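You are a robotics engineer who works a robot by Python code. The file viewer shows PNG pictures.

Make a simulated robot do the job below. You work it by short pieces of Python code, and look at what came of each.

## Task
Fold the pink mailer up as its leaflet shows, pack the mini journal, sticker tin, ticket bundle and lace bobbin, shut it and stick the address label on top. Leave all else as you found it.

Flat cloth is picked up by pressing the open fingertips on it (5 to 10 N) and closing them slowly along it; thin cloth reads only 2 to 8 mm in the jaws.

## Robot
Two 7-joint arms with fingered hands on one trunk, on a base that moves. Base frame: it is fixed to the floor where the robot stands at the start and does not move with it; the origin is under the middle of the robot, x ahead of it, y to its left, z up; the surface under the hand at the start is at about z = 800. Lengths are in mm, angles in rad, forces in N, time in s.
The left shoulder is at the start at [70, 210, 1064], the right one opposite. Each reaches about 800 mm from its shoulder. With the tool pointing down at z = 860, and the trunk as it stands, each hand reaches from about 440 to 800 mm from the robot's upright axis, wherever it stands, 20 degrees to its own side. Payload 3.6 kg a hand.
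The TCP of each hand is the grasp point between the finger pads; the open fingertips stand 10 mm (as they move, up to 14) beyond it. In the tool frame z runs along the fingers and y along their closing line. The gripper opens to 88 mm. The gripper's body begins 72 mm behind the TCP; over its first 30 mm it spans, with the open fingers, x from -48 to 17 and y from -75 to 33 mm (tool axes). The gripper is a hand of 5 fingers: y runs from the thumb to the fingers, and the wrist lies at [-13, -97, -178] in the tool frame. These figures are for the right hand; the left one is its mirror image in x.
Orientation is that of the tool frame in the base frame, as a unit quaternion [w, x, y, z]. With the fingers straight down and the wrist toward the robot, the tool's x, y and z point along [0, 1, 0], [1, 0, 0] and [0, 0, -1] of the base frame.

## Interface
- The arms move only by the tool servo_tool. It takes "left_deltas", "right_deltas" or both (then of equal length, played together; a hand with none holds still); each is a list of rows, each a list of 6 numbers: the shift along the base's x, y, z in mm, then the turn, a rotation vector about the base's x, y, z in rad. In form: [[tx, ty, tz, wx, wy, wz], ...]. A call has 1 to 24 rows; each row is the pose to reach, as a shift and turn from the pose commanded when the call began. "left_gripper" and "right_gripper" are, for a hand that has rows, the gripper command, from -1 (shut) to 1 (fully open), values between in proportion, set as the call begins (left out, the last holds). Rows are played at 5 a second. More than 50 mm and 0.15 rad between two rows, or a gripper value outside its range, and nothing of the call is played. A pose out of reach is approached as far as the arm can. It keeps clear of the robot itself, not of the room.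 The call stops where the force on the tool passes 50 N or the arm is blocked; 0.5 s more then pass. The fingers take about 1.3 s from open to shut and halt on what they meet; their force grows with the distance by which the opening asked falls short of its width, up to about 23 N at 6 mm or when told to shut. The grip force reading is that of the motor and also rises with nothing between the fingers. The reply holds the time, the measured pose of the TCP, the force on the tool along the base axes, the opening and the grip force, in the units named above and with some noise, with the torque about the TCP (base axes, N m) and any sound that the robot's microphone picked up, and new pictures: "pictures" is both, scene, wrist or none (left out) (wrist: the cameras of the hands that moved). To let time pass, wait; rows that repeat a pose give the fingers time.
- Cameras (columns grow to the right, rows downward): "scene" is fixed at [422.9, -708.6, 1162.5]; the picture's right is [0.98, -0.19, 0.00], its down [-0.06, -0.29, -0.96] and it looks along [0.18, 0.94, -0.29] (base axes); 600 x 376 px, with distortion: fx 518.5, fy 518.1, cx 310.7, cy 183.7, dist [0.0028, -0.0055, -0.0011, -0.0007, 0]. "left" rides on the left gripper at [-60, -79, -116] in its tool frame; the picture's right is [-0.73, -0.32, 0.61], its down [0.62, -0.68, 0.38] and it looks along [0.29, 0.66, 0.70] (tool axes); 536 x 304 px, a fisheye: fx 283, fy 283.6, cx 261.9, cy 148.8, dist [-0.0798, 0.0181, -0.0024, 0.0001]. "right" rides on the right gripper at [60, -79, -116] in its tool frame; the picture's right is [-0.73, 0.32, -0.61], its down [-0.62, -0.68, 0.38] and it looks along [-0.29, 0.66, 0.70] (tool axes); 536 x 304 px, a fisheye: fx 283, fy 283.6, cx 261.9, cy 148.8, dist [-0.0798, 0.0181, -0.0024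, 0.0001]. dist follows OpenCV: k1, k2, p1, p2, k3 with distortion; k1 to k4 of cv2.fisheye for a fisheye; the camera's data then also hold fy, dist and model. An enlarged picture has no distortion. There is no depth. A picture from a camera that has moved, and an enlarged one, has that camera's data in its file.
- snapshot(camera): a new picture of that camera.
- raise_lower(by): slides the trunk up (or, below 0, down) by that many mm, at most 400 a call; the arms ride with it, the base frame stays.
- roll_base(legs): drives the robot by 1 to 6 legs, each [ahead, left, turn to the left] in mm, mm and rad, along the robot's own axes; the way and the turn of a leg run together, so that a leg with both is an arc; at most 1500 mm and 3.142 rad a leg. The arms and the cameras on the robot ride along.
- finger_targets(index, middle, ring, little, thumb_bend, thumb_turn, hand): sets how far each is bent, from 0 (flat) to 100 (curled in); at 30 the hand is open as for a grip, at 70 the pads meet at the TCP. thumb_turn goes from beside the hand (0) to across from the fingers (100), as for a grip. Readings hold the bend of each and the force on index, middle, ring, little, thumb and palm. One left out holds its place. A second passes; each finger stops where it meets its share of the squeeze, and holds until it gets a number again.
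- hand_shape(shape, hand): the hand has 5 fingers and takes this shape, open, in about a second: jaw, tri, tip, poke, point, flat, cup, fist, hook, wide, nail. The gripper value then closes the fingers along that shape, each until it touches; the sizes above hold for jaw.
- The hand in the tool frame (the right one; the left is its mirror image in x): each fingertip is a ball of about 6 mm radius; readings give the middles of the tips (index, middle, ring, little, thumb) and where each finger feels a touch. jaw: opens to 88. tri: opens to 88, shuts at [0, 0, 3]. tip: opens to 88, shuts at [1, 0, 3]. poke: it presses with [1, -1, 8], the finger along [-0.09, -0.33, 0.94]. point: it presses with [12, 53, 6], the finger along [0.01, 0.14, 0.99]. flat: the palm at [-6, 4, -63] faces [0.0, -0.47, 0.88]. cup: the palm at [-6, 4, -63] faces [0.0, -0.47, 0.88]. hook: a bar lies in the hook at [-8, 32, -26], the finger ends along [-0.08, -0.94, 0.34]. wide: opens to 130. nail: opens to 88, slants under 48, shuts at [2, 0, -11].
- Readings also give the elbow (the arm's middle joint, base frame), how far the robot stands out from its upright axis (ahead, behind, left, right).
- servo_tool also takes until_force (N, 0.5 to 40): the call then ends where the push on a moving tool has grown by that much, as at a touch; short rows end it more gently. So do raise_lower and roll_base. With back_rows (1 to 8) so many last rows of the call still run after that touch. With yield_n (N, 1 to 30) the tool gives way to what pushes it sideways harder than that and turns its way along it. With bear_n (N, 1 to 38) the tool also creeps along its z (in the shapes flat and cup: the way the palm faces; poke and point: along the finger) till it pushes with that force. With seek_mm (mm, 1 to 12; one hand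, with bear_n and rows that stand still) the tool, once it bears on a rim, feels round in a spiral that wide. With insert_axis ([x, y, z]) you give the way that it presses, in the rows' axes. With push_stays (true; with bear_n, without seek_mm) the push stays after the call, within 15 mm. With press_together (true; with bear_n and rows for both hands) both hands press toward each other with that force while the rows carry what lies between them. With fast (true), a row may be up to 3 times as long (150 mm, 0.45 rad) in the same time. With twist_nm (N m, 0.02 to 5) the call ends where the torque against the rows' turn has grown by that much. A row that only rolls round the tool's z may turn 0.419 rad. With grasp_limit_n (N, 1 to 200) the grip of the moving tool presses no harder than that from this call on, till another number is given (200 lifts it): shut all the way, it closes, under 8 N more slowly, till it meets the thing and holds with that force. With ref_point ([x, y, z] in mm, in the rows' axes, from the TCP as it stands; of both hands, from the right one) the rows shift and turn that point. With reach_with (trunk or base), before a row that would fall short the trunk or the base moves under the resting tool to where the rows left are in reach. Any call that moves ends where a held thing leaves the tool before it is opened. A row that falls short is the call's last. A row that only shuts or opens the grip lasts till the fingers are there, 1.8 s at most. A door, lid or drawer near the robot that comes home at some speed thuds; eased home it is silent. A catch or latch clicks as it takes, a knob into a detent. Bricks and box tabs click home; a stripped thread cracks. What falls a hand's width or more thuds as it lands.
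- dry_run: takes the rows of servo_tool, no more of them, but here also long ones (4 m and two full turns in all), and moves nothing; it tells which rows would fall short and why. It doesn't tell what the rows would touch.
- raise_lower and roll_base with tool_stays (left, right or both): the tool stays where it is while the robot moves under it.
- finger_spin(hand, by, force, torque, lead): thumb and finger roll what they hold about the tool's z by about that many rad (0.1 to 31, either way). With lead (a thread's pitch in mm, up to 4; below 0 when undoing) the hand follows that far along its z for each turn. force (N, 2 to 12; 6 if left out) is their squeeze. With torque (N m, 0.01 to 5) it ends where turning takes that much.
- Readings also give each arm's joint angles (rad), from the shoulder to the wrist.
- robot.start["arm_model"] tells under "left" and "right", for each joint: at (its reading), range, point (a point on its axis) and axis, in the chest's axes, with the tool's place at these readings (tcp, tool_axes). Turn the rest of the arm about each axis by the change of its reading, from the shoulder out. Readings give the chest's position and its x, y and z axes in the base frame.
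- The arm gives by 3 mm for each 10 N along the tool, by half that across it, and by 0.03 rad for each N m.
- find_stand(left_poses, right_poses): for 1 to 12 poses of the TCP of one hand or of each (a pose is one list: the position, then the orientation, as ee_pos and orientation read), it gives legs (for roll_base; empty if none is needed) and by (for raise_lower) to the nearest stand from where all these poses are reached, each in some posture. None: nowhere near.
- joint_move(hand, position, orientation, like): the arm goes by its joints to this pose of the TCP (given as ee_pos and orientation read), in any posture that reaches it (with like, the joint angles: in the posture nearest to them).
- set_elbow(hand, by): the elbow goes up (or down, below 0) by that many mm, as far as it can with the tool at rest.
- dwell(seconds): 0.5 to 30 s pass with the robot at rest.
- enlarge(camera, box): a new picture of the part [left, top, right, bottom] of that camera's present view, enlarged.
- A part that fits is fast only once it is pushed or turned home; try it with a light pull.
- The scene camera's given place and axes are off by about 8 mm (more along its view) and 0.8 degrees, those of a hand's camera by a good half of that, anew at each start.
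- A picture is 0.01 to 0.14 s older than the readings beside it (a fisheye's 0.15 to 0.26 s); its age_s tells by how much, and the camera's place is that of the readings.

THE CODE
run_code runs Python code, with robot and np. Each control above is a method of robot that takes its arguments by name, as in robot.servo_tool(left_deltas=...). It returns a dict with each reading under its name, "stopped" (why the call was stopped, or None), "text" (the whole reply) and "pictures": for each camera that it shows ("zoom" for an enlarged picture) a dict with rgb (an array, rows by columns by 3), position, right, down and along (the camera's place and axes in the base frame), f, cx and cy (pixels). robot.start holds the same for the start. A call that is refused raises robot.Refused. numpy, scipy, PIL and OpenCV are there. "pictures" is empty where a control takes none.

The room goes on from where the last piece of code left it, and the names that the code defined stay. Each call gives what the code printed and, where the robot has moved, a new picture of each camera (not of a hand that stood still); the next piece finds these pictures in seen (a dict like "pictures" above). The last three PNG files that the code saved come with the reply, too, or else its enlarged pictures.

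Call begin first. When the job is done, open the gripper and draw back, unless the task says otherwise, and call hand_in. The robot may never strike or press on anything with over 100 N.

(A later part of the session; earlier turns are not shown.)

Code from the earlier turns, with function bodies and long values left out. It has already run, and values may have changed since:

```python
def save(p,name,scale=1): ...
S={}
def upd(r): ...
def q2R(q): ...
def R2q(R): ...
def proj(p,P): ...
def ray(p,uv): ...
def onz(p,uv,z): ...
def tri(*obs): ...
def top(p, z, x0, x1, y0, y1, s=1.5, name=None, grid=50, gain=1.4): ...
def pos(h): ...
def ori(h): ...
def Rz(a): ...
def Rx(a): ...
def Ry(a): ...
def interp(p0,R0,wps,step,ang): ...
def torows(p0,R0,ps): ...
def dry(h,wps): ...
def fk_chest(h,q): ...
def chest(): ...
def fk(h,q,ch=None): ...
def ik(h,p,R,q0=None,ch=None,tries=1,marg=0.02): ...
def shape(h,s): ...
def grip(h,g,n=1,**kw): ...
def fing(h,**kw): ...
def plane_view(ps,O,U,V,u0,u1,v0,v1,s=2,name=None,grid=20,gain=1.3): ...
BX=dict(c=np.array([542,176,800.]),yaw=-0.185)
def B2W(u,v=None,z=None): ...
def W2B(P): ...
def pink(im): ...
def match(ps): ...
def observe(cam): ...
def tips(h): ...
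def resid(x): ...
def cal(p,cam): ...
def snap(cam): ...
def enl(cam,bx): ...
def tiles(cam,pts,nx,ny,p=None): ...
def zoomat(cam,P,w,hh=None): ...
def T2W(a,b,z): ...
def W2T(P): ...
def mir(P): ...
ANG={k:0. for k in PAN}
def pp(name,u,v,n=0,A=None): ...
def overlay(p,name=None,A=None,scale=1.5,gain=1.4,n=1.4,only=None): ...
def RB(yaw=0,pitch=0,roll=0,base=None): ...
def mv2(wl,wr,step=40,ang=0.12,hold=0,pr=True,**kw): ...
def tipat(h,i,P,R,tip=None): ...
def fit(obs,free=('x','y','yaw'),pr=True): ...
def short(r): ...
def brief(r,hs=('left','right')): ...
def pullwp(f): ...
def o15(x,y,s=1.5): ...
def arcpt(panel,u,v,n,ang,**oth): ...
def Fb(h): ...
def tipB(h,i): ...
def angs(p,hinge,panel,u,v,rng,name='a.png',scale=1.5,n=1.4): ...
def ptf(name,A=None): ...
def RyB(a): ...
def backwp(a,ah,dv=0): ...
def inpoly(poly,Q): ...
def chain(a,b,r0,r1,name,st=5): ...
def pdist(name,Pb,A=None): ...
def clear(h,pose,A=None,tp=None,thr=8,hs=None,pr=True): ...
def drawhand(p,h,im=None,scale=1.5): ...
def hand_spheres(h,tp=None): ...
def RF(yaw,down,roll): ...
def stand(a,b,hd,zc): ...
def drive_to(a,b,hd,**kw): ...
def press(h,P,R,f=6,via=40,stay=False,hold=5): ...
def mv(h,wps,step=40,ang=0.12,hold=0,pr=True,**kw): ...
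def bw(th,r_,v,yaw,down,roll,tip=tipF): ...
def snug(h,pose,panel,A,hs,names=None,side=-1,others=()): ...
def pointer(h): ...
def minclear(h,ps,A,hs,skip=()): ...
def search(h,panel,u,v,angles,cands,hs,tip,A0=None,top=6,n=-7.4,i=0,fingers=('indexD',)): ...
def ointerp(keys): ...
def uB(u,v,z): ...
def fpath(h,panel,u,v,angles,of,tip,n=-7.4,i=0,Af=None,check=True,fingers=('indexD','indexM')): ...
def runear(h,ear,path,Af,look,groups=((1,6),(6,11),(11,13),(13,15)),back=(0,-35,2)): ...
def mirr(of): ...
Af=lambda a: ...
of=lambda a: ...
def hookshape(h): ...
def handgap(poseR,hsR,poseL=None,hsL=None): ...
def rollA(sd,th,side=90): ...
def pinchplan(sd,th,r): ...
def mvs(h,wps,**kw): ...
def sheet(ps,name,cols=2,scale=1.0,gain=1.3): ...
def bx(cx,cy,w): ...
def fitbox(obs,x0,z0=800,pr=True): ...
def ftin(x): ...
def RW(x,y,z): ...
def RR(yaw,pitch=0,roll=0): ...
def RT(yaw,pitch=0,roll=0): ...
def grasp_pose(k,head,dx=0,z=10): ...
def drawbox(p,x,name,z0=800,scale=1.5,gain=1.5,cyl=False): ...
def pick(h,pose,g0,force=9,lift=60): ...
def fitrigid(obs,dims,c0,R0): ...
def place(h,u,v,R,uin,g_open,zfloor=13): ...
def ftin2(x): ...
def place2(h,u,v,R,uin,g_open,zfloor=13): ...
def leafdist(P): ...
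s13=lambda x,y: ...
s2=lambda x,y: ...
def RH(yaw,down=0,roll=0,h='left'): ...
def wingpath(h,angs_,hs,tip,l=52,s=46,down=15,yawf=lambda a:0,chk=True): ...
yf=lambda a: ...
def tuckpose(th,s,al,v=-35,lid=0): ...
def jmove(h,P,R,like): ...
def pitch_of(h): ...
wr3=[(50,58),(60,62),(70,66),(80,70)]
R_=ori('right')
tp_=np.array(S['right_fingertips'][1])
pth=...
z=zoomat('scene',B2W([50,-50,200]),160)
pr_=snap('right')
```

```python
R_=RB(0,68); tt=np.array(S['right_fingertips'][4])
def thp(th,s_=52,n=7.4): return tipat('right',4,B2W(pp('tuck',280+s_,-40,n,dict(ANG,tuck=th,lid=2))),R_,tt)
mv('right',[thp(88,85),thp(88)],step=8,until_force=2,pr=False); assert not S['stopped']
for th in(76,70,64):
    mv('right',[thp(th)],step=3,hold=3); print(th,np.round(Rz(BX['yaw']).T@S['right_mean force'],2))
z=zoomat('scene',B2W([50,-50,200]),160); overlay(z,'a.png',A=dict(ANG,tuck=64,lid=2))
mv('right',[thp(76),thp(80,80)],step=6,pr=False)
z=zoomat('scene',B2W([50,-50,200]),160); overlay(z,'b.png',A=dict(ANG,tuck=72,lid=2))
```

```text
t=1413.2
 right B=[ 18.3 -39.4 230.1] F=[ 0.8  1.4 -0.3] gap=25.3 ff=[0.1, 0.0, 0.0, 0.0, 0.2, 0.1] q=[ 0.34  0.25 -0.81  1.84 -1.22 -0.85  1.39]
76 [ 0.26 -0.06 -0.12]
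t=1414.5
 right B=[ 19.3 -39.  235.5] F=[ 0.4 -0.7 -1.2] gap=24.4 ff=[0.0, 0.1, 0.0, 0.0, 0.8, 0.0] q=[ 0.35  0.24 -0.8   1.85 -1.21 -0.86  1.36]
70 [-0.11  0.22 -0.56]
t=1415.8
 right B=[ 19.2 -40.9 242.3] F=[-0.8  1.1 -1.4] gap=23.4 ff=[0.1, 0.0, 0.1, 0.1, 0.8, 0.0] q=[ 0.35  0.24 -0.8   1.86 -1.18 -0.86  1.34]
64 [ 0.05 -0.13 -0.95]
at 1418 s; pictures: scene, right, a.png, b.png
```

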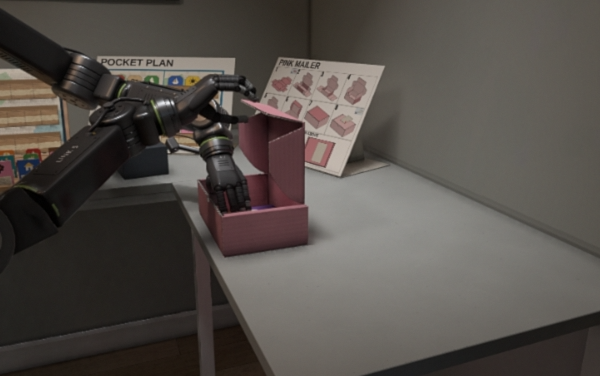

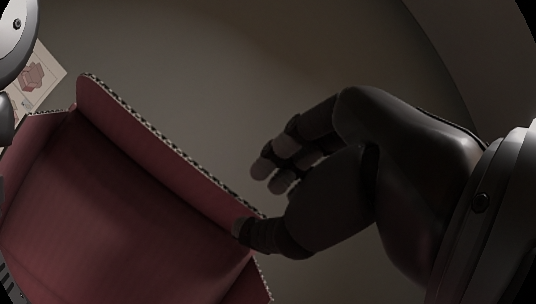

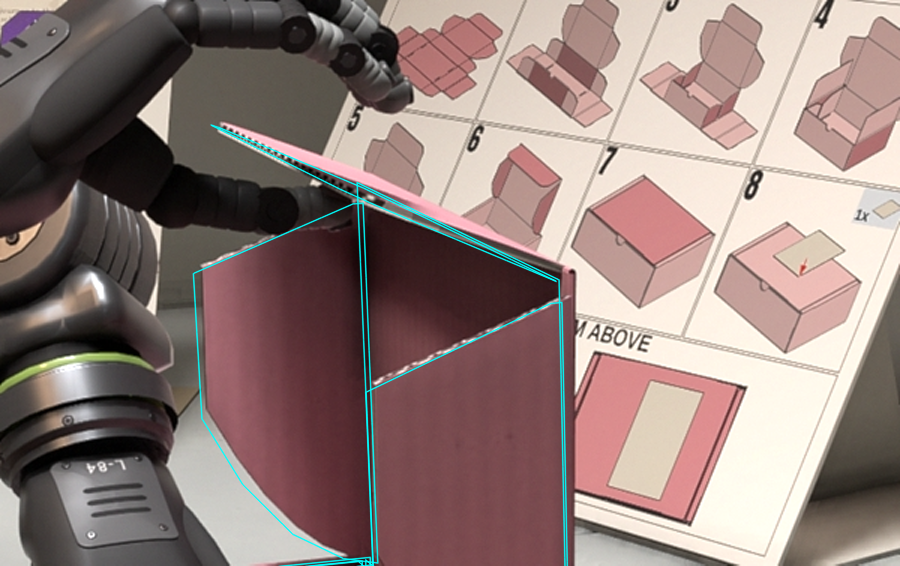

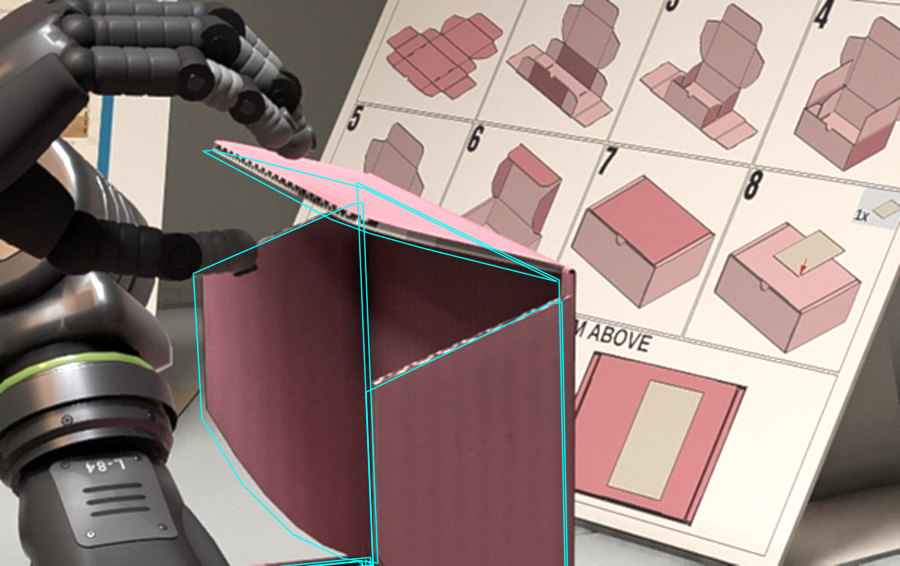

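```python
mv('right',[tuckpose(73,85,64,v=-40,lid=0.5),tuckpose(73,54,64,v=-40,lid=0.5)],step=8,until_force=2,pr=False); assert not S['stopped']
brief(grip('right',-1,4,grasp_limit_n=10),('right',))
for th,al in[(64,60),(56,56),(48,52)]:
    mv('right',[tuckpose(th,54,al,v=-40,lid=0.5)],step=3,hold=3,pr=False); print(th,np.round(Rz(BX['yaw']).T@S['right_mean force'],2))
z=zoomat('scene',B2W([50,-50,200]),160); overlay(z,'a.png',A=dict(ANG,tuck=48,lid=0.5))
mv('right',[tuckpose(56,54,58,v=-40,lid=0.5)],step=3,pr=False)
brief(grip('right',26/44-1,3,grasp_limit_n=200),('right',))
mv('right',[tuckpose(60,90,60,v=-40,lid=0.5)],step=8,pr=False)
z=zoomat('scene',B2W([50,-50,200]),160); overlay(z,'b.png',A=dict(ANG,tuck=62,lid=0.5))
```

```text
t=1424.5
 right B=[ 19.7 -40.  224.9] F=[0.4 0.2 0.2] gap=0.2 ff=[7.2, 0.6, 2.6, 0.1, 10.2, 0.1] q=[ 0.34  0.23 -0.79  1.86 -1.1  -0.86  1.28]
64 [ 0.34 -1.26 -0.89]
56 [ 0.56  0.55 -2.75]
48 [-0.17 -0.7  -2.95]
t=1432.5
 right B=[ 26.4 -40.  240.5] F=[ 0.2 -0.4 -0.2] gap=26.6 ff=[0.1, 0.0, 0.0, 0.1, 0.1, 0.0] q=[ 0.39  0.22 -0.76  1.91 -0.86 -0.93  1.07]
at 1434 s; pictures: scene, right, a.png, b.png
```

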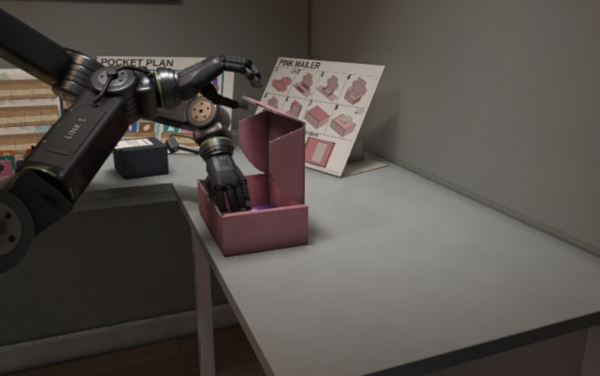

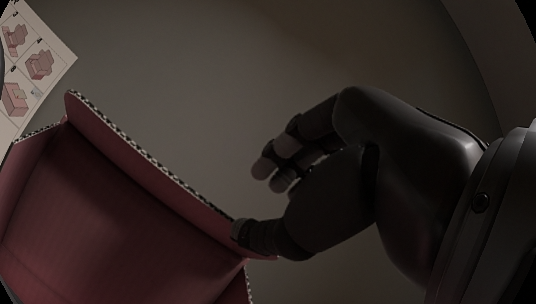

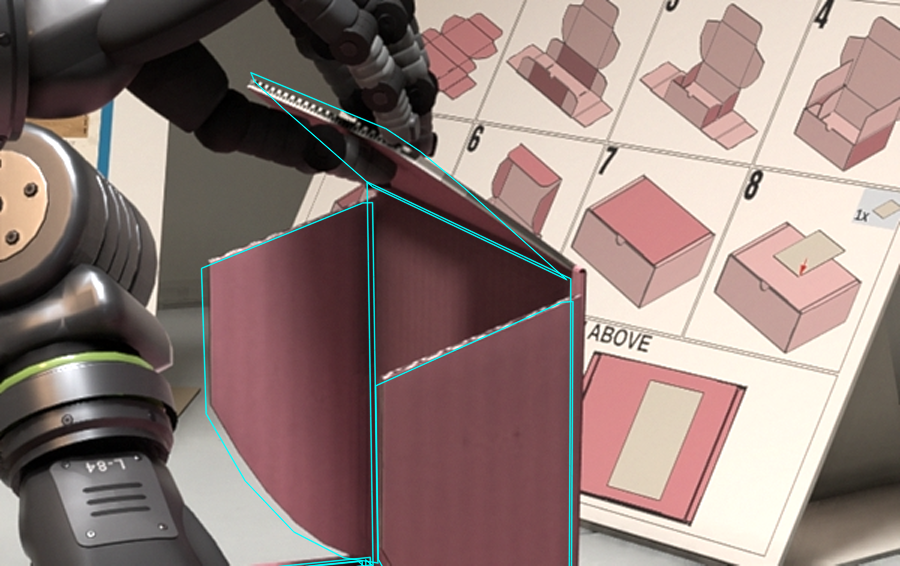

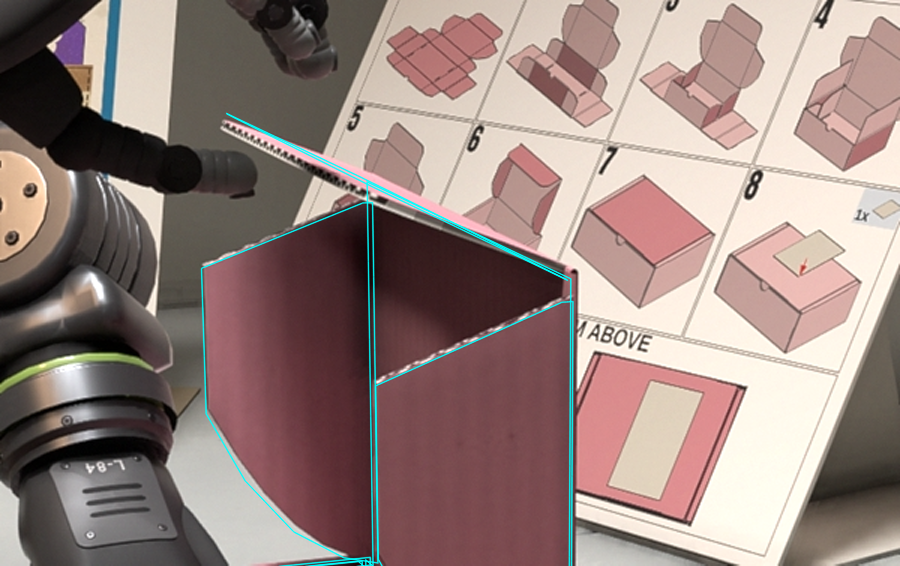

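```python
ANG.update(tuck=67,lid=0.5)
def jawtips(op):  # right hand tips for an opening
    y=op/2+6; return np.array([[5,y-0.5,2.6],[-9,y,3],[-23,y,0],[-36,y,-12],[0,-y,2.8]])
hsLh=hand_spheres('left',tp=jawtips(50)*[-1,1,1])
for pit in(25,35,45):
    Rw=RB(-90,pit); ph=tipat('left',1,B2W([-5,106,78.5]),Rw,jawtips(50)[1]*[-1,1,1])
    worst=[minclear('left',ph,dict(ANG,lid=f,tuck=t,wingL=88),hsLh,[('stripL',''),('sideL',''),('innerL',''),('fearL',''),('bearL','')]) for f,t in[(0,67),(20,67),(35,67),(50,67),(60,104),(75,97),(90,89)]]
    e,q=ik('left',*ph); print(pit,min(worst),e,q,np.round(W2T(fk('left',q)[2][3])))
V0=22
def lidpose(phi,l,al,op=88,yaw=0): return tipat('right',1,B2W(pp('lid',139.5+l,V0-9,-7.4,dict(ANG,lid=phi))),RB(yaw,al),jawtips(op)[1])
def pinchpose(phi,th,op,s=45):
    A=dict(ANG,lid=phi,tuck=th); T=pp('tuck',278+s,V0,-7.4,A); d=op+12
    ls=np.linspace(138,60,800); F=np.array([pp('lid',139.5+l,V0,-7.4,A) for l in ls]); i=np.argmin(abs(np.linalg.norm(F-T,axis=1)-d))
    al=np.degrees(np.arctan2(F[i,2]-T[2],F[i,0]-T[0])); R=RB(0,al)
    return (B2W((F[i]+T)/2)-R[:,2]*3,R),ls[i],al
hsO=hand_spheres('right',tp=jawtips(88)); hsP=hand_spheres('right',tp=jawtips(46))
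Rw=RB(-90,35); ph=tipat('left',1,B2W([-5,106,78.5]),Rw,jawtips(50)[1]*[-1,1,1])
for phi in(0,15,30,50):
    ps_=lidpose(phi,124,0); print(phi,np.round(W2B(ps_[0])),minclear('right',ps_,dict(ANG,lid=phi),hsO,[('lid','')]),handgap(ps_,hsO,ph,hsLh),ik('right',*ps_,q0=[1.8,.3,-2,1.5,1,-.9,1.5]))
for phi,th in[(50,67),(52,80),(54,92),(57,102),(61,105),(64,104),(67,103)]:
    ps_,l,al=pinchpose(phi,th,46); A=dict(ANG,lid=phi,tuck=th)
    print(phi,th,round(l),round(al),np.round(W2B(ps_[0])),list(clear('right',ps_,A,hs=hsP,thr=4,pr=False).items())[:5],handgap(ps_,hsP,ph,hsLh),ik('right',*ps_,q0=[1.2,.3,-1.5,1.8,0.5,-.9,1])[0],np.round(pp('tuck',341,0,-1.4,A),1))
```

```text
25 (-5.3, 'wingL/middleM') 0.0 [ 0.84  0.58 -0.93  1.    2.09 -1.24 -1.6 ] [-192.  523.  257.]
35 (-2.4, 'wingL/middleM') 0.0 [ 0.81  0.52 -0.89  0.83  2.24 -1.33 -1.78] [-191.  507.  246.]
45 (0.2, 'wingL/middleD') 1.9 [ 0.95  0.48 -1.37  0.59  2.84 -1.39 -2.06] [-169.  491.  262.]
0 [ 30.  22. 197.] (-2.9, 'tuck/indexM') (108, 'middleP', 'thumbD') (np.float64(0.0), array([ 1.57,  0.22, -1.72,  1.46,  0.94, -1.25,  1.39]))
15 [ -2.  22. 195.] (1.4, 'tuck/indexM') (112, 'ringP', 'indexD') (np.float64(0.0), array([ 1.6 ,  0.25, -1.77,  1.61,  0.94, -1.28,  1.51]))
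30 [-33.  22. 184.] (5.2, 'tuck/indexD') (97, 'middleP', 'indexD') (np.float64(0.0), array([ 1.62,  0.27, -1.82,  1.73,  0.91, -1.31,  1.63]))
50 [-68.  22. 159.] (8.0, 'tuck/indexD') (82, 'middleP', 'indexD') (np.float64(0.0), array([ 1.58,  0.28, -1.86,  1.85,  0.84, -1.35,  1.75]))
50 67 127 12 [-49.  22. 155.] [('lid/indexD', -0.2), ('lid/middleD', -0.0), ('tuck/thumbD', 0.2), ('lid/ringD', 1.8)] (84, 'middleP', 'indexD') 0.0 [-90.4   0.  132.7]
52 80 125 22 [-49.  22. 145.] [('lid/indexD', -0.2), ('lid/middleD', -0.0), ('tuck/thumbD', 0.2), ('lid/ringD', 1.5)] (82, 'middleP', 'indexD') 0.0 [-84.6   0.  115.1]
54 92 120 29 [-47.  22. 136.] [('lid/indexD', -0.3), ('lid/middleD', -0.0), ('tuck/thumbD', 0.2), ('lid/ringD', 1.3)] (79, 'middleP', 'indexD') 0.0 [-76.3   0.  100.9]
57 102 113 32 [-44.  22. 125.] [('lid/indexD', -0.3), ('lid/middleD', -0.0), ('tuck/thumbD', 0.2), ('lid/ringD', 1.2)] (76, 'middleM', 'indexD') 0.0 [-68.    0.   87.9]
61 105 110 36 [-45.  22. 116.] [('lid/indexD', -0.3), ('lid/middleD', 0.0), ('tuck/thumbD', 0.2), ('lid/ringD', 1.2)] (73, 'middleM', 'indexD') 0.0 [-65.8   0.   77.2]
64 104 111 39 [-48.  22. 110.] [('lid/indexD', -0.3), ('lid/middleD', -0.0), ('tuck/thumbD', 0.2), ('lid/ringD', 1.2)] (72, 'middleM', 'indexD') 0.0 [-67.1   0.   70.2]
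67 103 112 42 [-51.  22. 104.] [('lid/indexD', -0.3), ('lid/middleD', 0.0), ('tuck/thumbD', 0.2), ('lid/ringD', 1.2)] (72, 'middleM', 'indexD') 0.0 [-68.    0.   63.1]
at 1434 s; pictures: none, as the robot has not moved
```

```python
tL=np.array([[-5,49,2.3],[9,50,2.8],[23,50,0.3],[36,48,-16],[0,-50,1]]); hsLh=hand_spheres('left',tp=tL)
for pit in(15,20,25,30):
  for yaw in(-90,):
    Rw=RB(yaw,pit); ph=tipat('left',1,B2W([-15,107,78.5]),Rw,tL[1])
    worst=[minclear('left',ph,dict(ANG,lid=f,tuck=t,wingL=88),hsLh,[('stripL',''),('sideL',''),('innerL',''),('fearL',''),('bearL','')]) for f,t in[(0,67),(20,67),(35,67),(50,67),(60,104),(75,97),(90,89)]]
    e,q=ik('left',*ph); print(pit,min(worst),e,q,np.round(W2T(fk('left',q)[2][3])))
```

```text
15 (-0.5, 'wingL/middleM') 0.0 [ 0.83  0.65 -0.93  1.16  1.9  -1.22 -1.43] [-202.  541.  262.]
20 (0.9, 'wingL/middleD') 0.0 [ 0.81  0.63 -0.91  1.09  1.99 -1.23 -1.53] [-203.  537.  256.]
25 (1.4, 'wingL/middleD') 0.0 [ 0.77  0.59 -0.83  1.02  2.03 -1.28 -1.61] [-204.  527.  246.]
30 (1.4, 'wingL/middleD') 0.0 [ 0.78  0.58 -0.87  0.93  2.16 -1.3  -1.71] [-202.  524.  246.]
at 1434 s; pictures: none, as the robot has not moved
```

```python
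mv('right',[(B2W([-20,-30,300]),RB(0,40))],g=1,pr=False)
Rw=RB(-90,22); ph=tipat('left',1,B2W([-18,107.5,78.5]),Rw,tL[1])
mv('left',[(B2W([-46,36,30]),None),(B2W([-54,36,115]),None)],step=15,pr=False)
mv('left',[(B2W([-54,160,110]),Rw),(ph[0]+[0,0,15],Rw)],step=20,until_force=3); assert not S['stopped']
mv('left',(ph[0]+[0,0,-8],Rw),step=3,until_force=2); print([np.round(tipB('left',i),1) for i in (0,1,2,4)])
mv('left',(pos('left'),None),hold=7,bear_n=22,push_stays=True,insert_axis=[0,0,-1]); print([np.round(tipB('left',i),1) for i in (0,1,2,4)],np.round(W2T(S['left_elbow'])))
overlay(snap('left'),'a.png',scale=2); overlay(zoomat('scene',B2W([0,0,110]),300),'b.png')
```

```text
t=1448.0
 left B=[-27.1 154.1  77.6] F=[-0.2  0.   0.6] gap=85.7 ff=[0.1, 0.0, 0.0, 0.0, 0.0, 0.1] q=[ 0.78  0.66 -0.85  1.18  1.99 -1.24 -1.49]
t=1450.1
 left B=[-27.1 155.7  61.5] F=[-0.2 -1.1  0.3] gap=87.3 ff=[0.0, 0.3, 0.1, 0.0, 0.0, 0.0] q=[ 0.77  0.65 -0.88  1.13  2.01 -1.23 -1.54]
  stopped in row 8 (left hand): the force on the tool changed by as much as was asked; the commanded pose now lies on the row's line, as far along as the tool got
[array([-31.9, 110.2,  76.8]), array([-18.4, 108.6,  76.8]), array([ -3.8, 109.1,  80. ]), array([-27.3, 201.8,  41.4])]
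t=1452.3
 left B=[-26.8 155.3  52.6] F=[-0.6  3.6 20.1] gap=83.6 ff=[4.1, 16.7, 0.8, 0.1, 0.0, 0.0] q=[ 0.76  0.61 -0.85  1.05  2.04 -1.25 -1.62]
[array([-32.2, 108.8,  70.9]), array([-18.3, 101.5,  76.1]), array([ -3.6, 109.6,  73.3]), array([-26.8, 200.5,  30.5])] [-205.  534.  240.]
at 1452 s; pictures: scene, right, left, a.png, b.png
```

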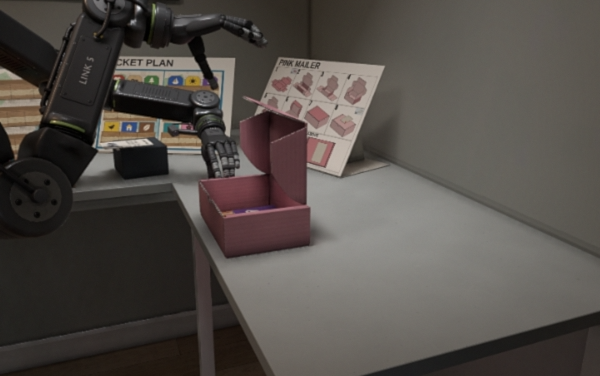

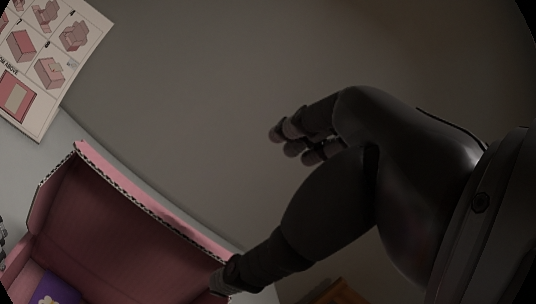

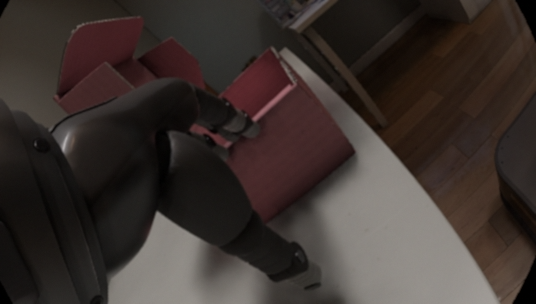

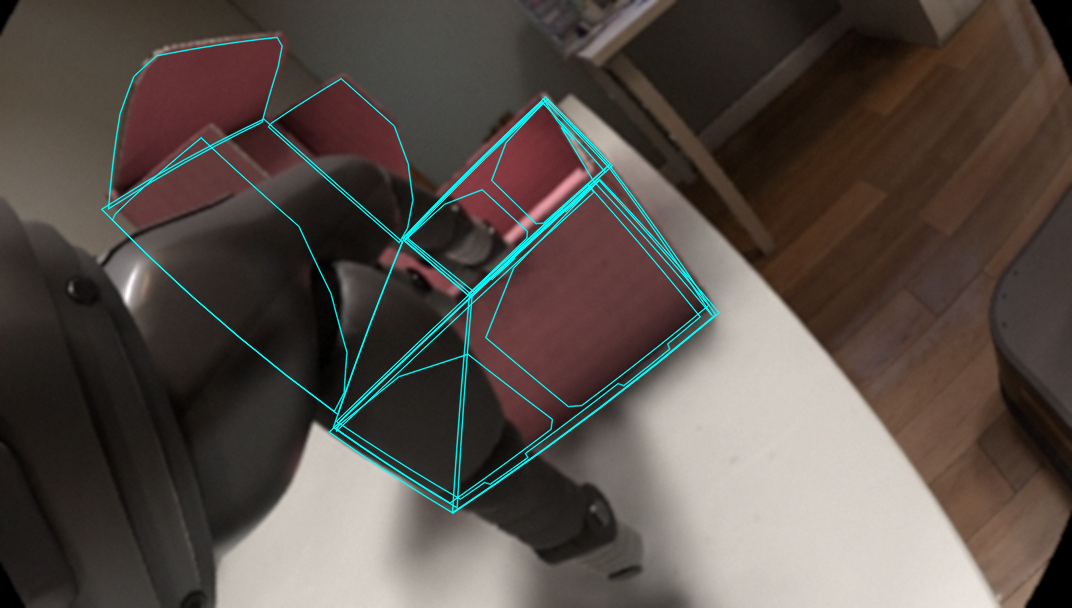

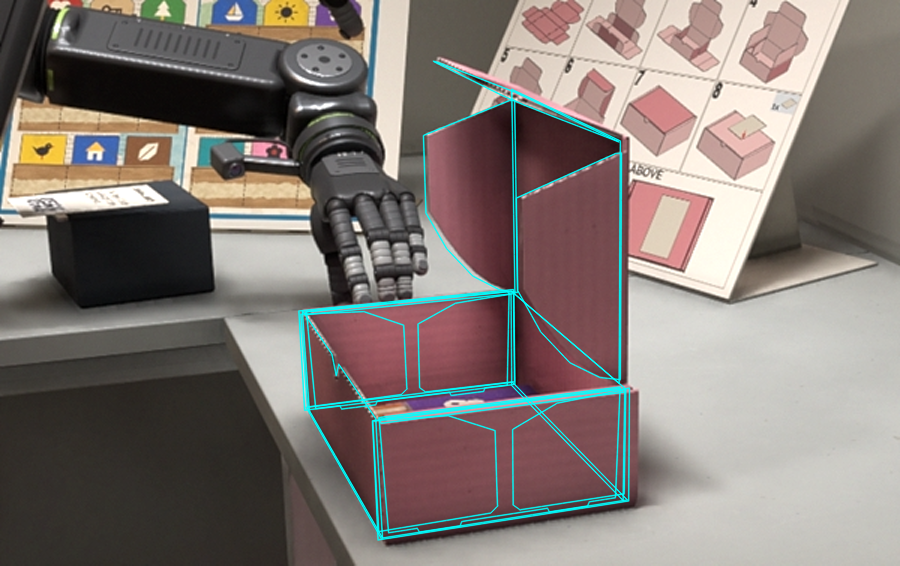

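```python
ps=zoomat('scene',B2W([0,-60,40]),170); save(ps,'a.png',1.5); pl=zoomat('left',B2W([-40,100,50]),240); save(pl,'b.png',1.5); overlay(pl,'c.png')
```

```text
at 1452 s; pictures: a.png, b.png, c.png
```

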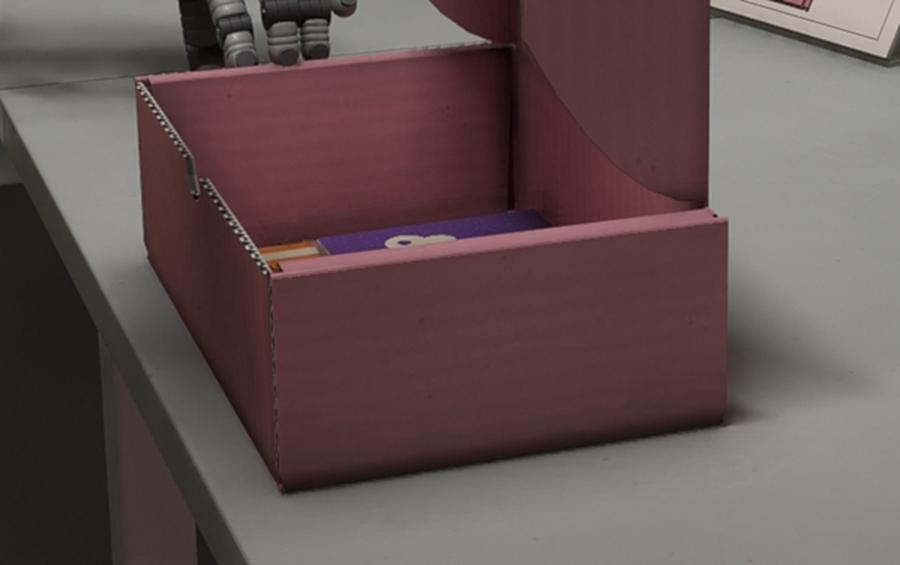

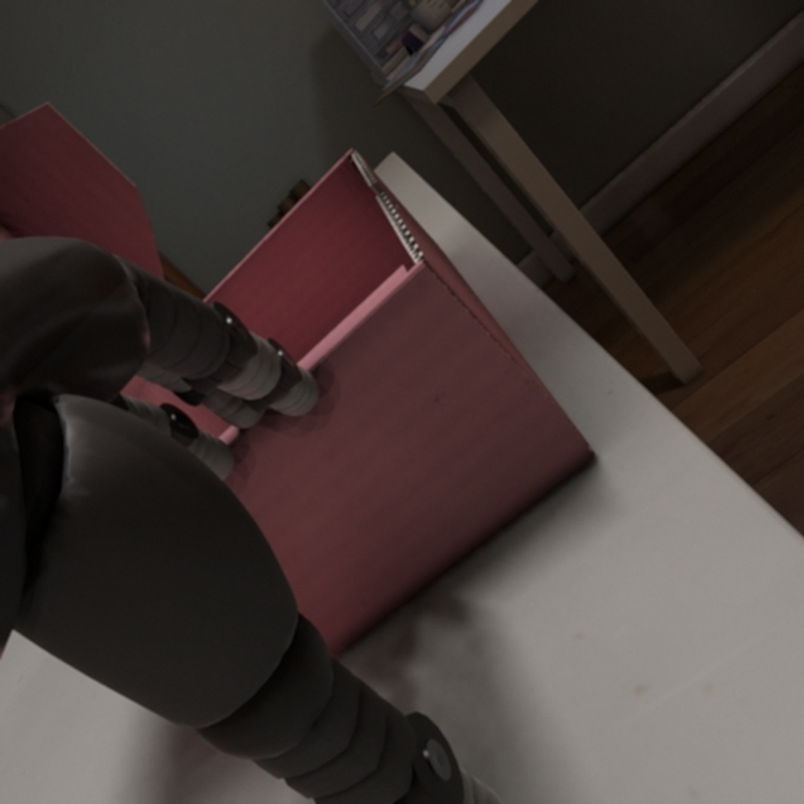

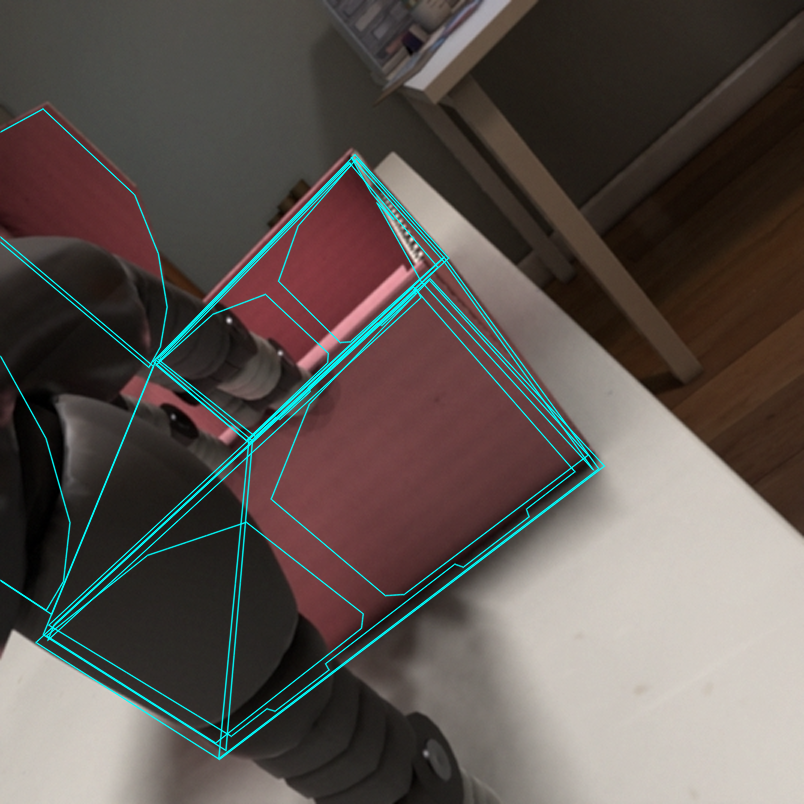

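```python
obs=[(ps,'sideR',-72.7,-177,-1.4,o15(273,278)),(ps,'sideR',72.7,-177,-1.4,o15(728,218)),(ps,'sideR',72.7,-108.5,-1.4,o15(724,421)),(ps,'sideR',-72.7,-108.5,-1.4,o15(281,487)),(ps,'sideL',-72.7,177,-1.4,o15(136,77)),
 (pl,'sideL',-72.7,177,-1.4,o15(423,262)),(pl,'sideL',-72.7,108.5,-1.4,o15(596,455)),(pl,'sideR',-72.7,-177,-1.4,o15(352,149))]
fit(obs); print([np.round(tipB('left',i),1) for i in (0,1,2)])
V0=20
p0=lidpose(0,122,-2)
seq=[(B2W([25,V0,290]),RB(0,5)),(p0[0]+uB(8,0,50),p0[1]),(p0[0]+uB(8,0,0),p0[1])]
full=seq+[lidpose(f,122,0) for f in(10,25,50)]+[pinchpose(f,t,46)[0] for f,t in[(50,67),(57,102),(67,103)]]+[lidpose(90,112,5,46)]
r=robot.dry_run(right_deltas=torows(pos('right'),ori('right'),interp(pos('right'),ori('right'),full,70,0.35))); print(r['text'])
```

```text
box T [ 90.3 161.9   0. ] yaw-TY 0.6 deg {} res [1.4 1.6 0.6 2.1 2.4 2.8 1.1 2.5]
[array([-32.4, 115.2,  70.9]), array([-18.6, 107.7,  76.1]), array([ -3.8, 115.8,  73.3])]
right hand would fall short: row 1, 2, 3, 4, 5, 6, 7, 8, 9 (row 1: the arm would meet the robot's body; short by 24.0 mm and 0.227 rad; another posture of the arm reaches the last pose; with reach_with the robot looks for a place from which the rows are in reach)
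right fingertips at the last pose, as now bent (base frame): [[460.0, 195.0, 879.0], [464.0, 181.0, 879.0], [467.0, 168.0, 882.0], [465.0, 154.0, 897.0], [364.0, 171.0, 872.0]]
at 1452 s; pictures: scene
```

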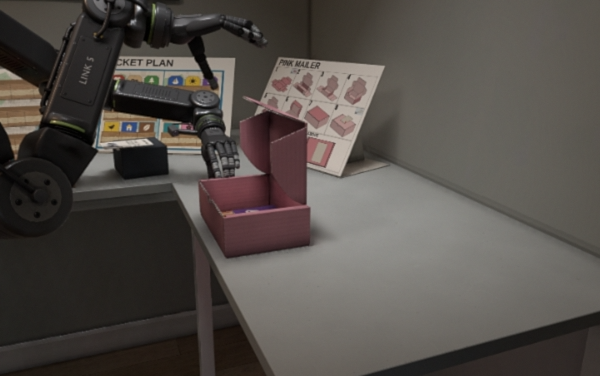

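```python
mv('right',[(B2W([0,-110,295]),RB(20,35))])
r=upd(robot.set_elbow(hand='right',by=200)); brief(r); print(np.round(W2T(S['right_elbow'])))
def seqs(yaw):
    p0=lidpose(0,122,-2,yaw=yaw)
    return [(B2W([25,V0-20,280]),RB(yaw+5,8)),(p0[0]+uB(8,0,50),p0[1]),(p0[0]+uB(8,0,0),p0[1])]+[lidpose(f,122,0,yaw=yaw) for f in(10,25,50)]+[pinchpose(f,t,46)[0] for f,t in[(50,67),(57,102),(67,103)]]+[lidpose(90,112,5,46)]
for yaw in(0,10):
    r=robot.dry_run(right_deltas=torows(pos('right'),ori('right'),interp(pos('right'),ori('right'),seqs(yaw),70,0.35))); print(r['text'])
```

```text
t=1454.7
 right B=[   2.3 -111.   294.1] F=[ 0.1 -0.6  0.3] gap=82.2 ff=[0.0, 0.1, 0.0, 0.1, 0.0, 0.0] q=[ 0.51  0.42 -0.35  2.17  0.37 -1.19  0.32]
t=1456.8
 left B=[-25.5 158.5  57.5] F=[-0.2 -2.5 25.9] gap=84.6 ff=[10.5, 16.2, 0.0, 0.0, 0.1, 0.1] q=[ 0.76  0.61 -0.85  1.05  2.04 -1.26 -1.61]
 right B=[   0.4 -112.3  293.3] F=[-0.7  0.2  0.7] gap=82.2 ff=[0.0, 0.1, 0.0, 0.0, 0.1, 0.0] q=[ 1.36  0.97 -1.47  2.16  0.28 -0.87  1.29]
[-212. -284.  384.]
right hand would fall short: row 11, 12 (row 11: joint 3, 6 at its end (1 is at the shoulder); short by 22.0 mm and 0.175 rad; another posture of the arm reaches the last pose; with reach_with the robot looks for a place from which the rows are in reach)
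right fingertips at the last pose, as now bent (base frame): [[459.0, 198.0, 881.0], [463.0, 183.0, 880.0], [467.0, 171.0, 883.0], [464.0, 157.0, 899.0], [364.0, 173.0, 874.0]]
right hand would fall short: row 11, 12 (row 11: joint 3, 6 at its end (1 is at the shoulder); short by 22.0 mm and 0.175 rad; another posture of the arm reaches the last pose; with reach_with the robot looks for a place from which the rows are in reach)
right fingertips at the last pose, as now bent (base frame): [[459.0, 198.0, 881.0], [463.0, 183.0, 880.0], [467.0, 171.0, 883.0], [464.0, 157.0, 899.0], [364.0, 173.0, 874.0]]
at 1457 s; pictures: scene, right, left
```

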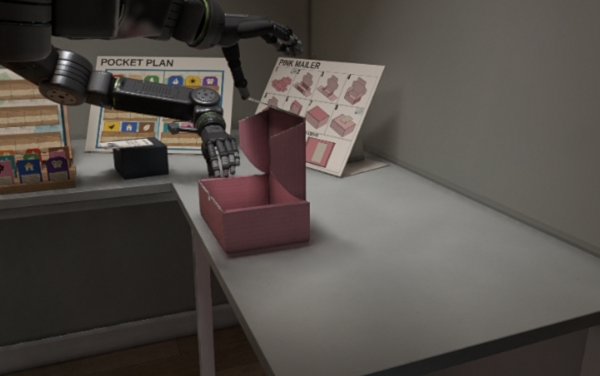

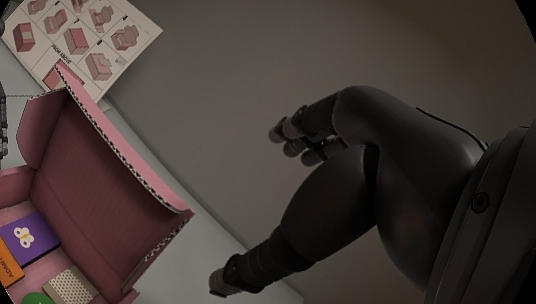

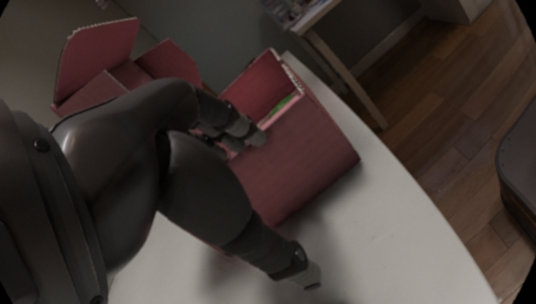

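```python
overlay(zoomat('scene',B2W([0,0,110]),300),'a.png'); print([np.round(tipB('left',i),1) for i in (0,1,2)])
mv('left',(pos('left')+uB(0,-3,3),None),step=1.5,hold=2); print([np.round(tipB('left',i),1) for i in (0,1,2)])
overlay(zoomat('scene',B2W([0,0,110]),300),'b.png')
```

```text
[array([-30.4, 119.1,  71.6]), array([-16.7, 112.5,  76.1]), array([ -2.1, 112.4,  79.4])]
t=1458.6
 left B=[-26.  155.4  58.6] F=[-0.6 -2.7 19.9] gap=84.7 ff=[2.3, 17.9, 0.1, 0.0, 0.1, 0.0] q=[ 0.76  0.61 -0.85  1.08  2.03 -1.25 -1.59]
[array([-29.9, 116.4,  71.9]), array([-18.1, 109.7,  75.1]), array([ -2.5, 109.1,  80. ])]
at 1459 s; pictures: scene, a.png, b.png
```

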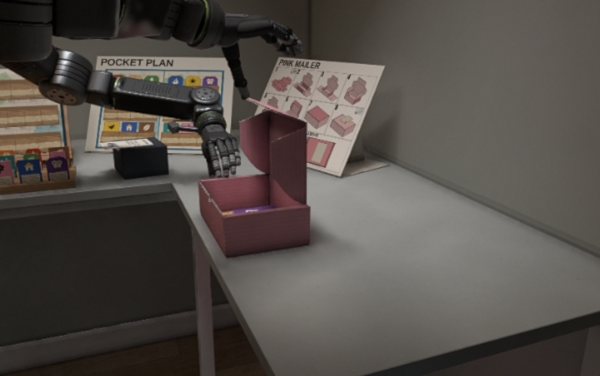

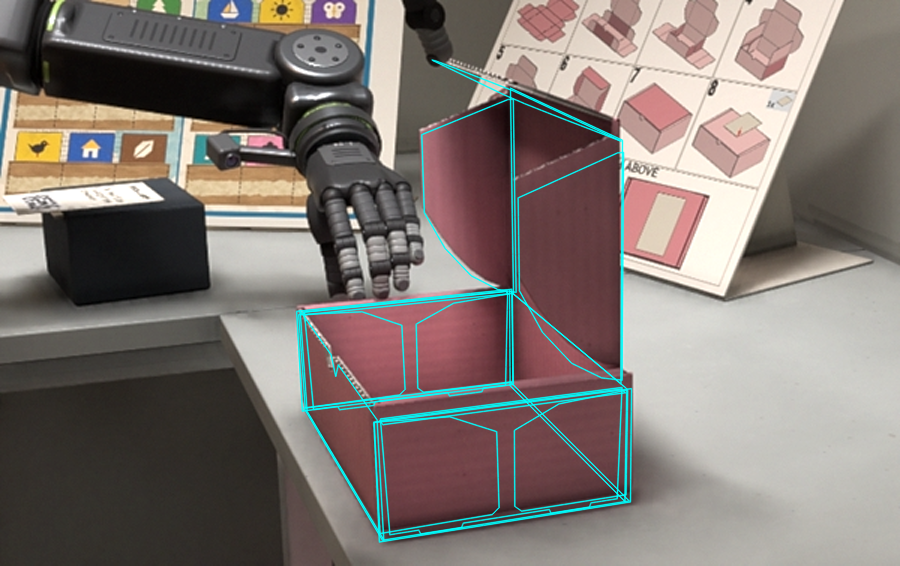

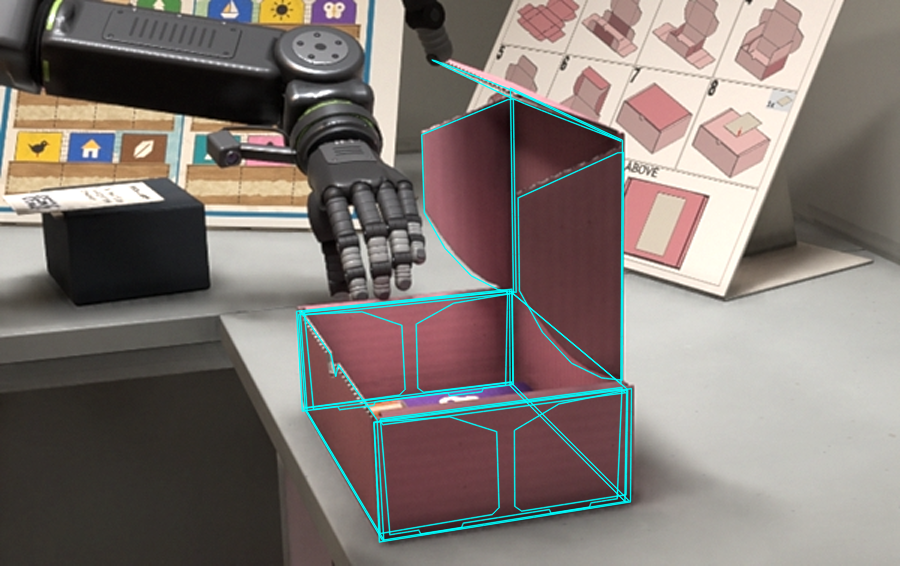

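```python
mv('left',(pos('left')+uB(0,-2.5,0),None),step=1.5,hold=2); print([np.round(tipB('left',i),1) for i in (0,1,2)])
shape('right','jaw'); grip('right',1,2); TP=np.array(S['right_fingertips']); print(TP); hsO=hand_spheres('right')
def pinch2(phi,th,yaw,s=45,tp=None):
    "thumb on the tuck's outer face, lowest finger on the lid"
    tp=TP if tp is None else tp; A=dict(ANG,lid=phi,tuck=th); T=B2W(pp('tuck',278+s,V0,-7.4,A)); Rl,tl=ptf('lid',A)
    def gap(al):
        R=RB(yaw,al); Q=np.array([(W2B(T+R@(tp[i]-tp[4]))-tl)@Rl for i in(0,1,2)]); return (-(Q[:,2]-1.4)-7.4).min(),Q[0,0]-139.5
    als=np.linspace(-30,50,321); al=als[np.argmin([abs(gap(a)[0]) for a in als])]; R=RB(yaw,al)
    return (T-R@tp[4],R),gap(al)[1],al
def lid2(phi,l,al,yaw,tp=None):
    tp=TP if tp is None else tp; A=dict(ANG,lid=phi); R=RB(yaw,al); ps_=tipat('right',0,B2W(pp('lid',139.5+l,V0+12,-7.4,A)),R,tp[0])
    Rl,tl=ptf('lid',A); Q=np.array([(W2B(ps_[0]+R@tp[i])-tl)@Rl for i in(0,1,2)]); g=(-(Q[:,2]-1.4)-7.4).min()
    return (ps_[0]+Rz(BX['yaw'])@Rl[:,2]*g,R)
YW=10
PA=[(0,122),(10,120),(20,116),(30,110),(40,100),(48,88)]
pA=[lid2(f,l,-3,YW) for f,l in PA]
for (f,l),ps_ in zip(PA,pA): print(f,np.round(W2B(ps_[0])),list(clear('right',ps_,dict(ANG,lid=f),hs=hsO,thr=6,pr=False).items())[:5],handgap(ps_,hsO))
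PB=[(51,67),(52,78),(54,90),(57,100),(60,104),(62,104.5),(64,104),(67,103)]; pB=[]
for f,t in PB:
    ps_,l,al=pinch2(f,t,YW); pB.append(ps_); print(f,t,round(l),al,np.round(W2B(ps_[0])),list(clear('right',ps_,dict(ANG,lid=f,tuck=t),hs=hsO,thr=4,pr=False).items())[:5],handgap(ps_,hsO))
app=[(B2W([25,V0-20,280]),RB(YW+5,8)),(pA[0][0]+uB(8,0,50),pA[0][1]),(pA[0][0]+uB(8,0,0),pA[0][1])]
r=robot.dry_run(right_deltas=torows(pos('right'),ori('right'),interp(pos('right'),ori('right'),app+pA[::2]+pB[::2]+[lid2(90,112,0,YW)],70,0.35))); print(r['text'])
```

```text
t=1459.8
 left B=[-25.6 154.3  60.2] F=[ 0.4  0.9 19.7] gap=84.6 ff=[4.6, 14.8, 0.0, 0.0, 0.1, 0.0] q=[ 0.76  0.61 -0.86  1.08  2.02 -1.24 -1.59]
[array([-29.4, 115.2,  73.4]), array([-17.6, 108.4,  76.5]), array([ -2. , 107.9,  81.4])]
[[  5.1  47.9   2. ]
 [-10.   49.3   2.1]
 [-23.3  51.3   0.2]
 [-35.8  47.3 -16. ]
 [  0.4 -50.    1.6]]
0 [ 34.  19. 196.] [('lid/indexD', 0.0), ('lid/indexM', 0.4), ('tuck/indexM', 1.3), ('tuck/indexD', 1.5), ('lid/middleD', 4.0)] (127, 'middleP', 'thumbD')
10 [ 13.  19. 194.] [('lid/indexD', -0.0), ('lid/indexM', 3.2), ('lid/middleD', 3.9), ('tuck/indexM', 4.0), ('tuck/indexD', 4.9)] (122, 'littleM', 'indexD')
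20 [ -6.  19. 186.] [('lid/indexD', -0.0), ('lid/middleD', 3.7), ('lid/indexM', 5.8)] (112, 'littleM', 'indexD')
30 [-22.  19. 173.] [('lid/indexD', -0.0), ('lid/middleD', 3.4), ('tuck/thumbD', 5.7)] (101, 'ringM', 'indexD')
40 [-32.  19. 156.] [('tuck/thumbD', -1.9), ('lid/indexD', 0.0), ('lid/middleD', 3.0)] (89, 'ringM', 'indexD')
48 [-34.  19. 139.] [('tuck/thumbD', -6.0), ('lid/indexD', -0.0), ('lid/middleD', 2.6)] (80, 'ringM', 'indexD')
51 67 79 -10.25 [-30.  28. 136.] [('tuck/thumbD', -0.0), ('lid/indexD', 0.1), ('lid/middleD', 2.4)] (69, 'ringM', 'indexD')
52 78 73 -6.75 [-27.  28. 129.] [('lid/indexD', -0.1), ('tuck/thumbD', -0.0), ('lid/middleD', 2.1)] (68, 'ringM', 'indexD')
54 90 66 -3.0 [-23.  28. 119.] [('lid/indexD', -0.1), ('tuck/thumbD', 0.0), ('lid/middleD', 2.2)] (67, 'ringD', 'indexD')
57 100 59 0.5 [-19.  28. 110.] [('tuck/thumbD', 0.0), ('lid/indexD', 0.1), ('lid/middleD', 2.3)] (67, 'ringD', 'indexD')
60 104 55 3.25 [-18.  28. 103.] [('lid/indexD', 0.0), ('tuck/thumbD', 0.0), ('lid/middleD', 2.1)] (66, 'ringD', 'indexD')
62 104.5 55 5.25 [-19.  28. 100.] [('tuck/thumbD', 0.0), ('lid/indexD', 0.1), ('lid/middleD', 2.1)] (65, 'ringD', 'indexD')
64 104 55 7.0 [-20.  28.  97.] [('lid/indexD', -0.2), ('tuck/thumbD', 0.0), ('lid/middleD', 1.7)] (64, 'ringD', 'indexD')
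67 103 56 10.0 [-22.  28.  92.] [('lid/indexD', -0.1), ('tuck/thumbD', -0.0), ('lid/middleD', 1.6)] (63, 'ringD', 'indexD')
every row is in reach
right fingertips at the last pose, as now bent (base frame): [[440.0, 200.0, 878.0], [446.0, 186.0, 877.0], [452.0, 175.0, 880.0], [453.0, 161.0, 896.0], [350.0, 159.0, 879.0]]
at 1461 s; pictures: scene
```

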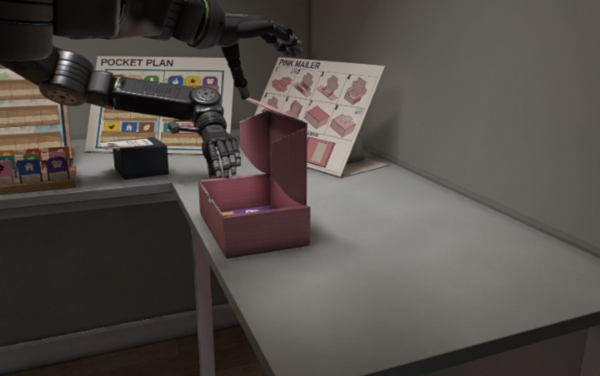

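```python
PA=[(0,122),(8,121),(16,119),(24,117),(32,115),(40,112),(49,108)]
pA=[lid2(f,l,-3,YW) for f,l in PA]
mv('right',app[:2],step=25); mv('right',app[2:],step=10,until_force=2); assert not S['stopped']
mv('right',pA[:4],step=5,hold=2,until_force=6); brief(S|{'text':''},('left',))
overlay(zoomat('scene',B2W([0,-30,120]),260),'a.png',A=dict(ANG,lid=24)); overlay(snap('right'),'b.png',A=dict(ANG,lid=24)); save(snap('left'),'c.png',1.5)
```

```text
t=1464.2
 right B=[ 42.7  20.1 247.9] F=[ 0.2  0.3 -0.4] gap=82.2 ff=[0.0, 0.0, 0.1, 0.0, 0.0, 0.1] q=[ 1.6   0.27 -1.57  1.4   1.1  -1.25  1.03]
t=1467.0
 right B=[ 42.3  19.1 194.6] F=[ 0.3  0.6 -0.1] gap=82.2 ff=[0.0, 0.0, 0.1, 0.0, 0.4, 0.0] q=[ 1.52  0.27 -1.63  1.41  1.01 -1.17  1.09]
t=1470.7
 right B=[-13.8  17.8 183.5] F=[ 1.7 -0.5  0.6] gap=80.6 ff=[1.9, 0.1, 0.0, 0.0, 0.0, 0.1] q=[ 1.52  0.35 -1.68  1.68  0.94 -1.23  1.29]
t=1470.7
 left B=[-25.  154.9  58.8] F=[-1.8  2.9 18. ] gap=85.5 ff=[8.1, 10.5, 0.0, 0.0, 0.1, 0.1] q=[ 0.76  0.62 -0.86  1.09  2.03 -1.24 -1.58]
at 1471 s; pictures: scene, right, a.png, b.png, c.png
```

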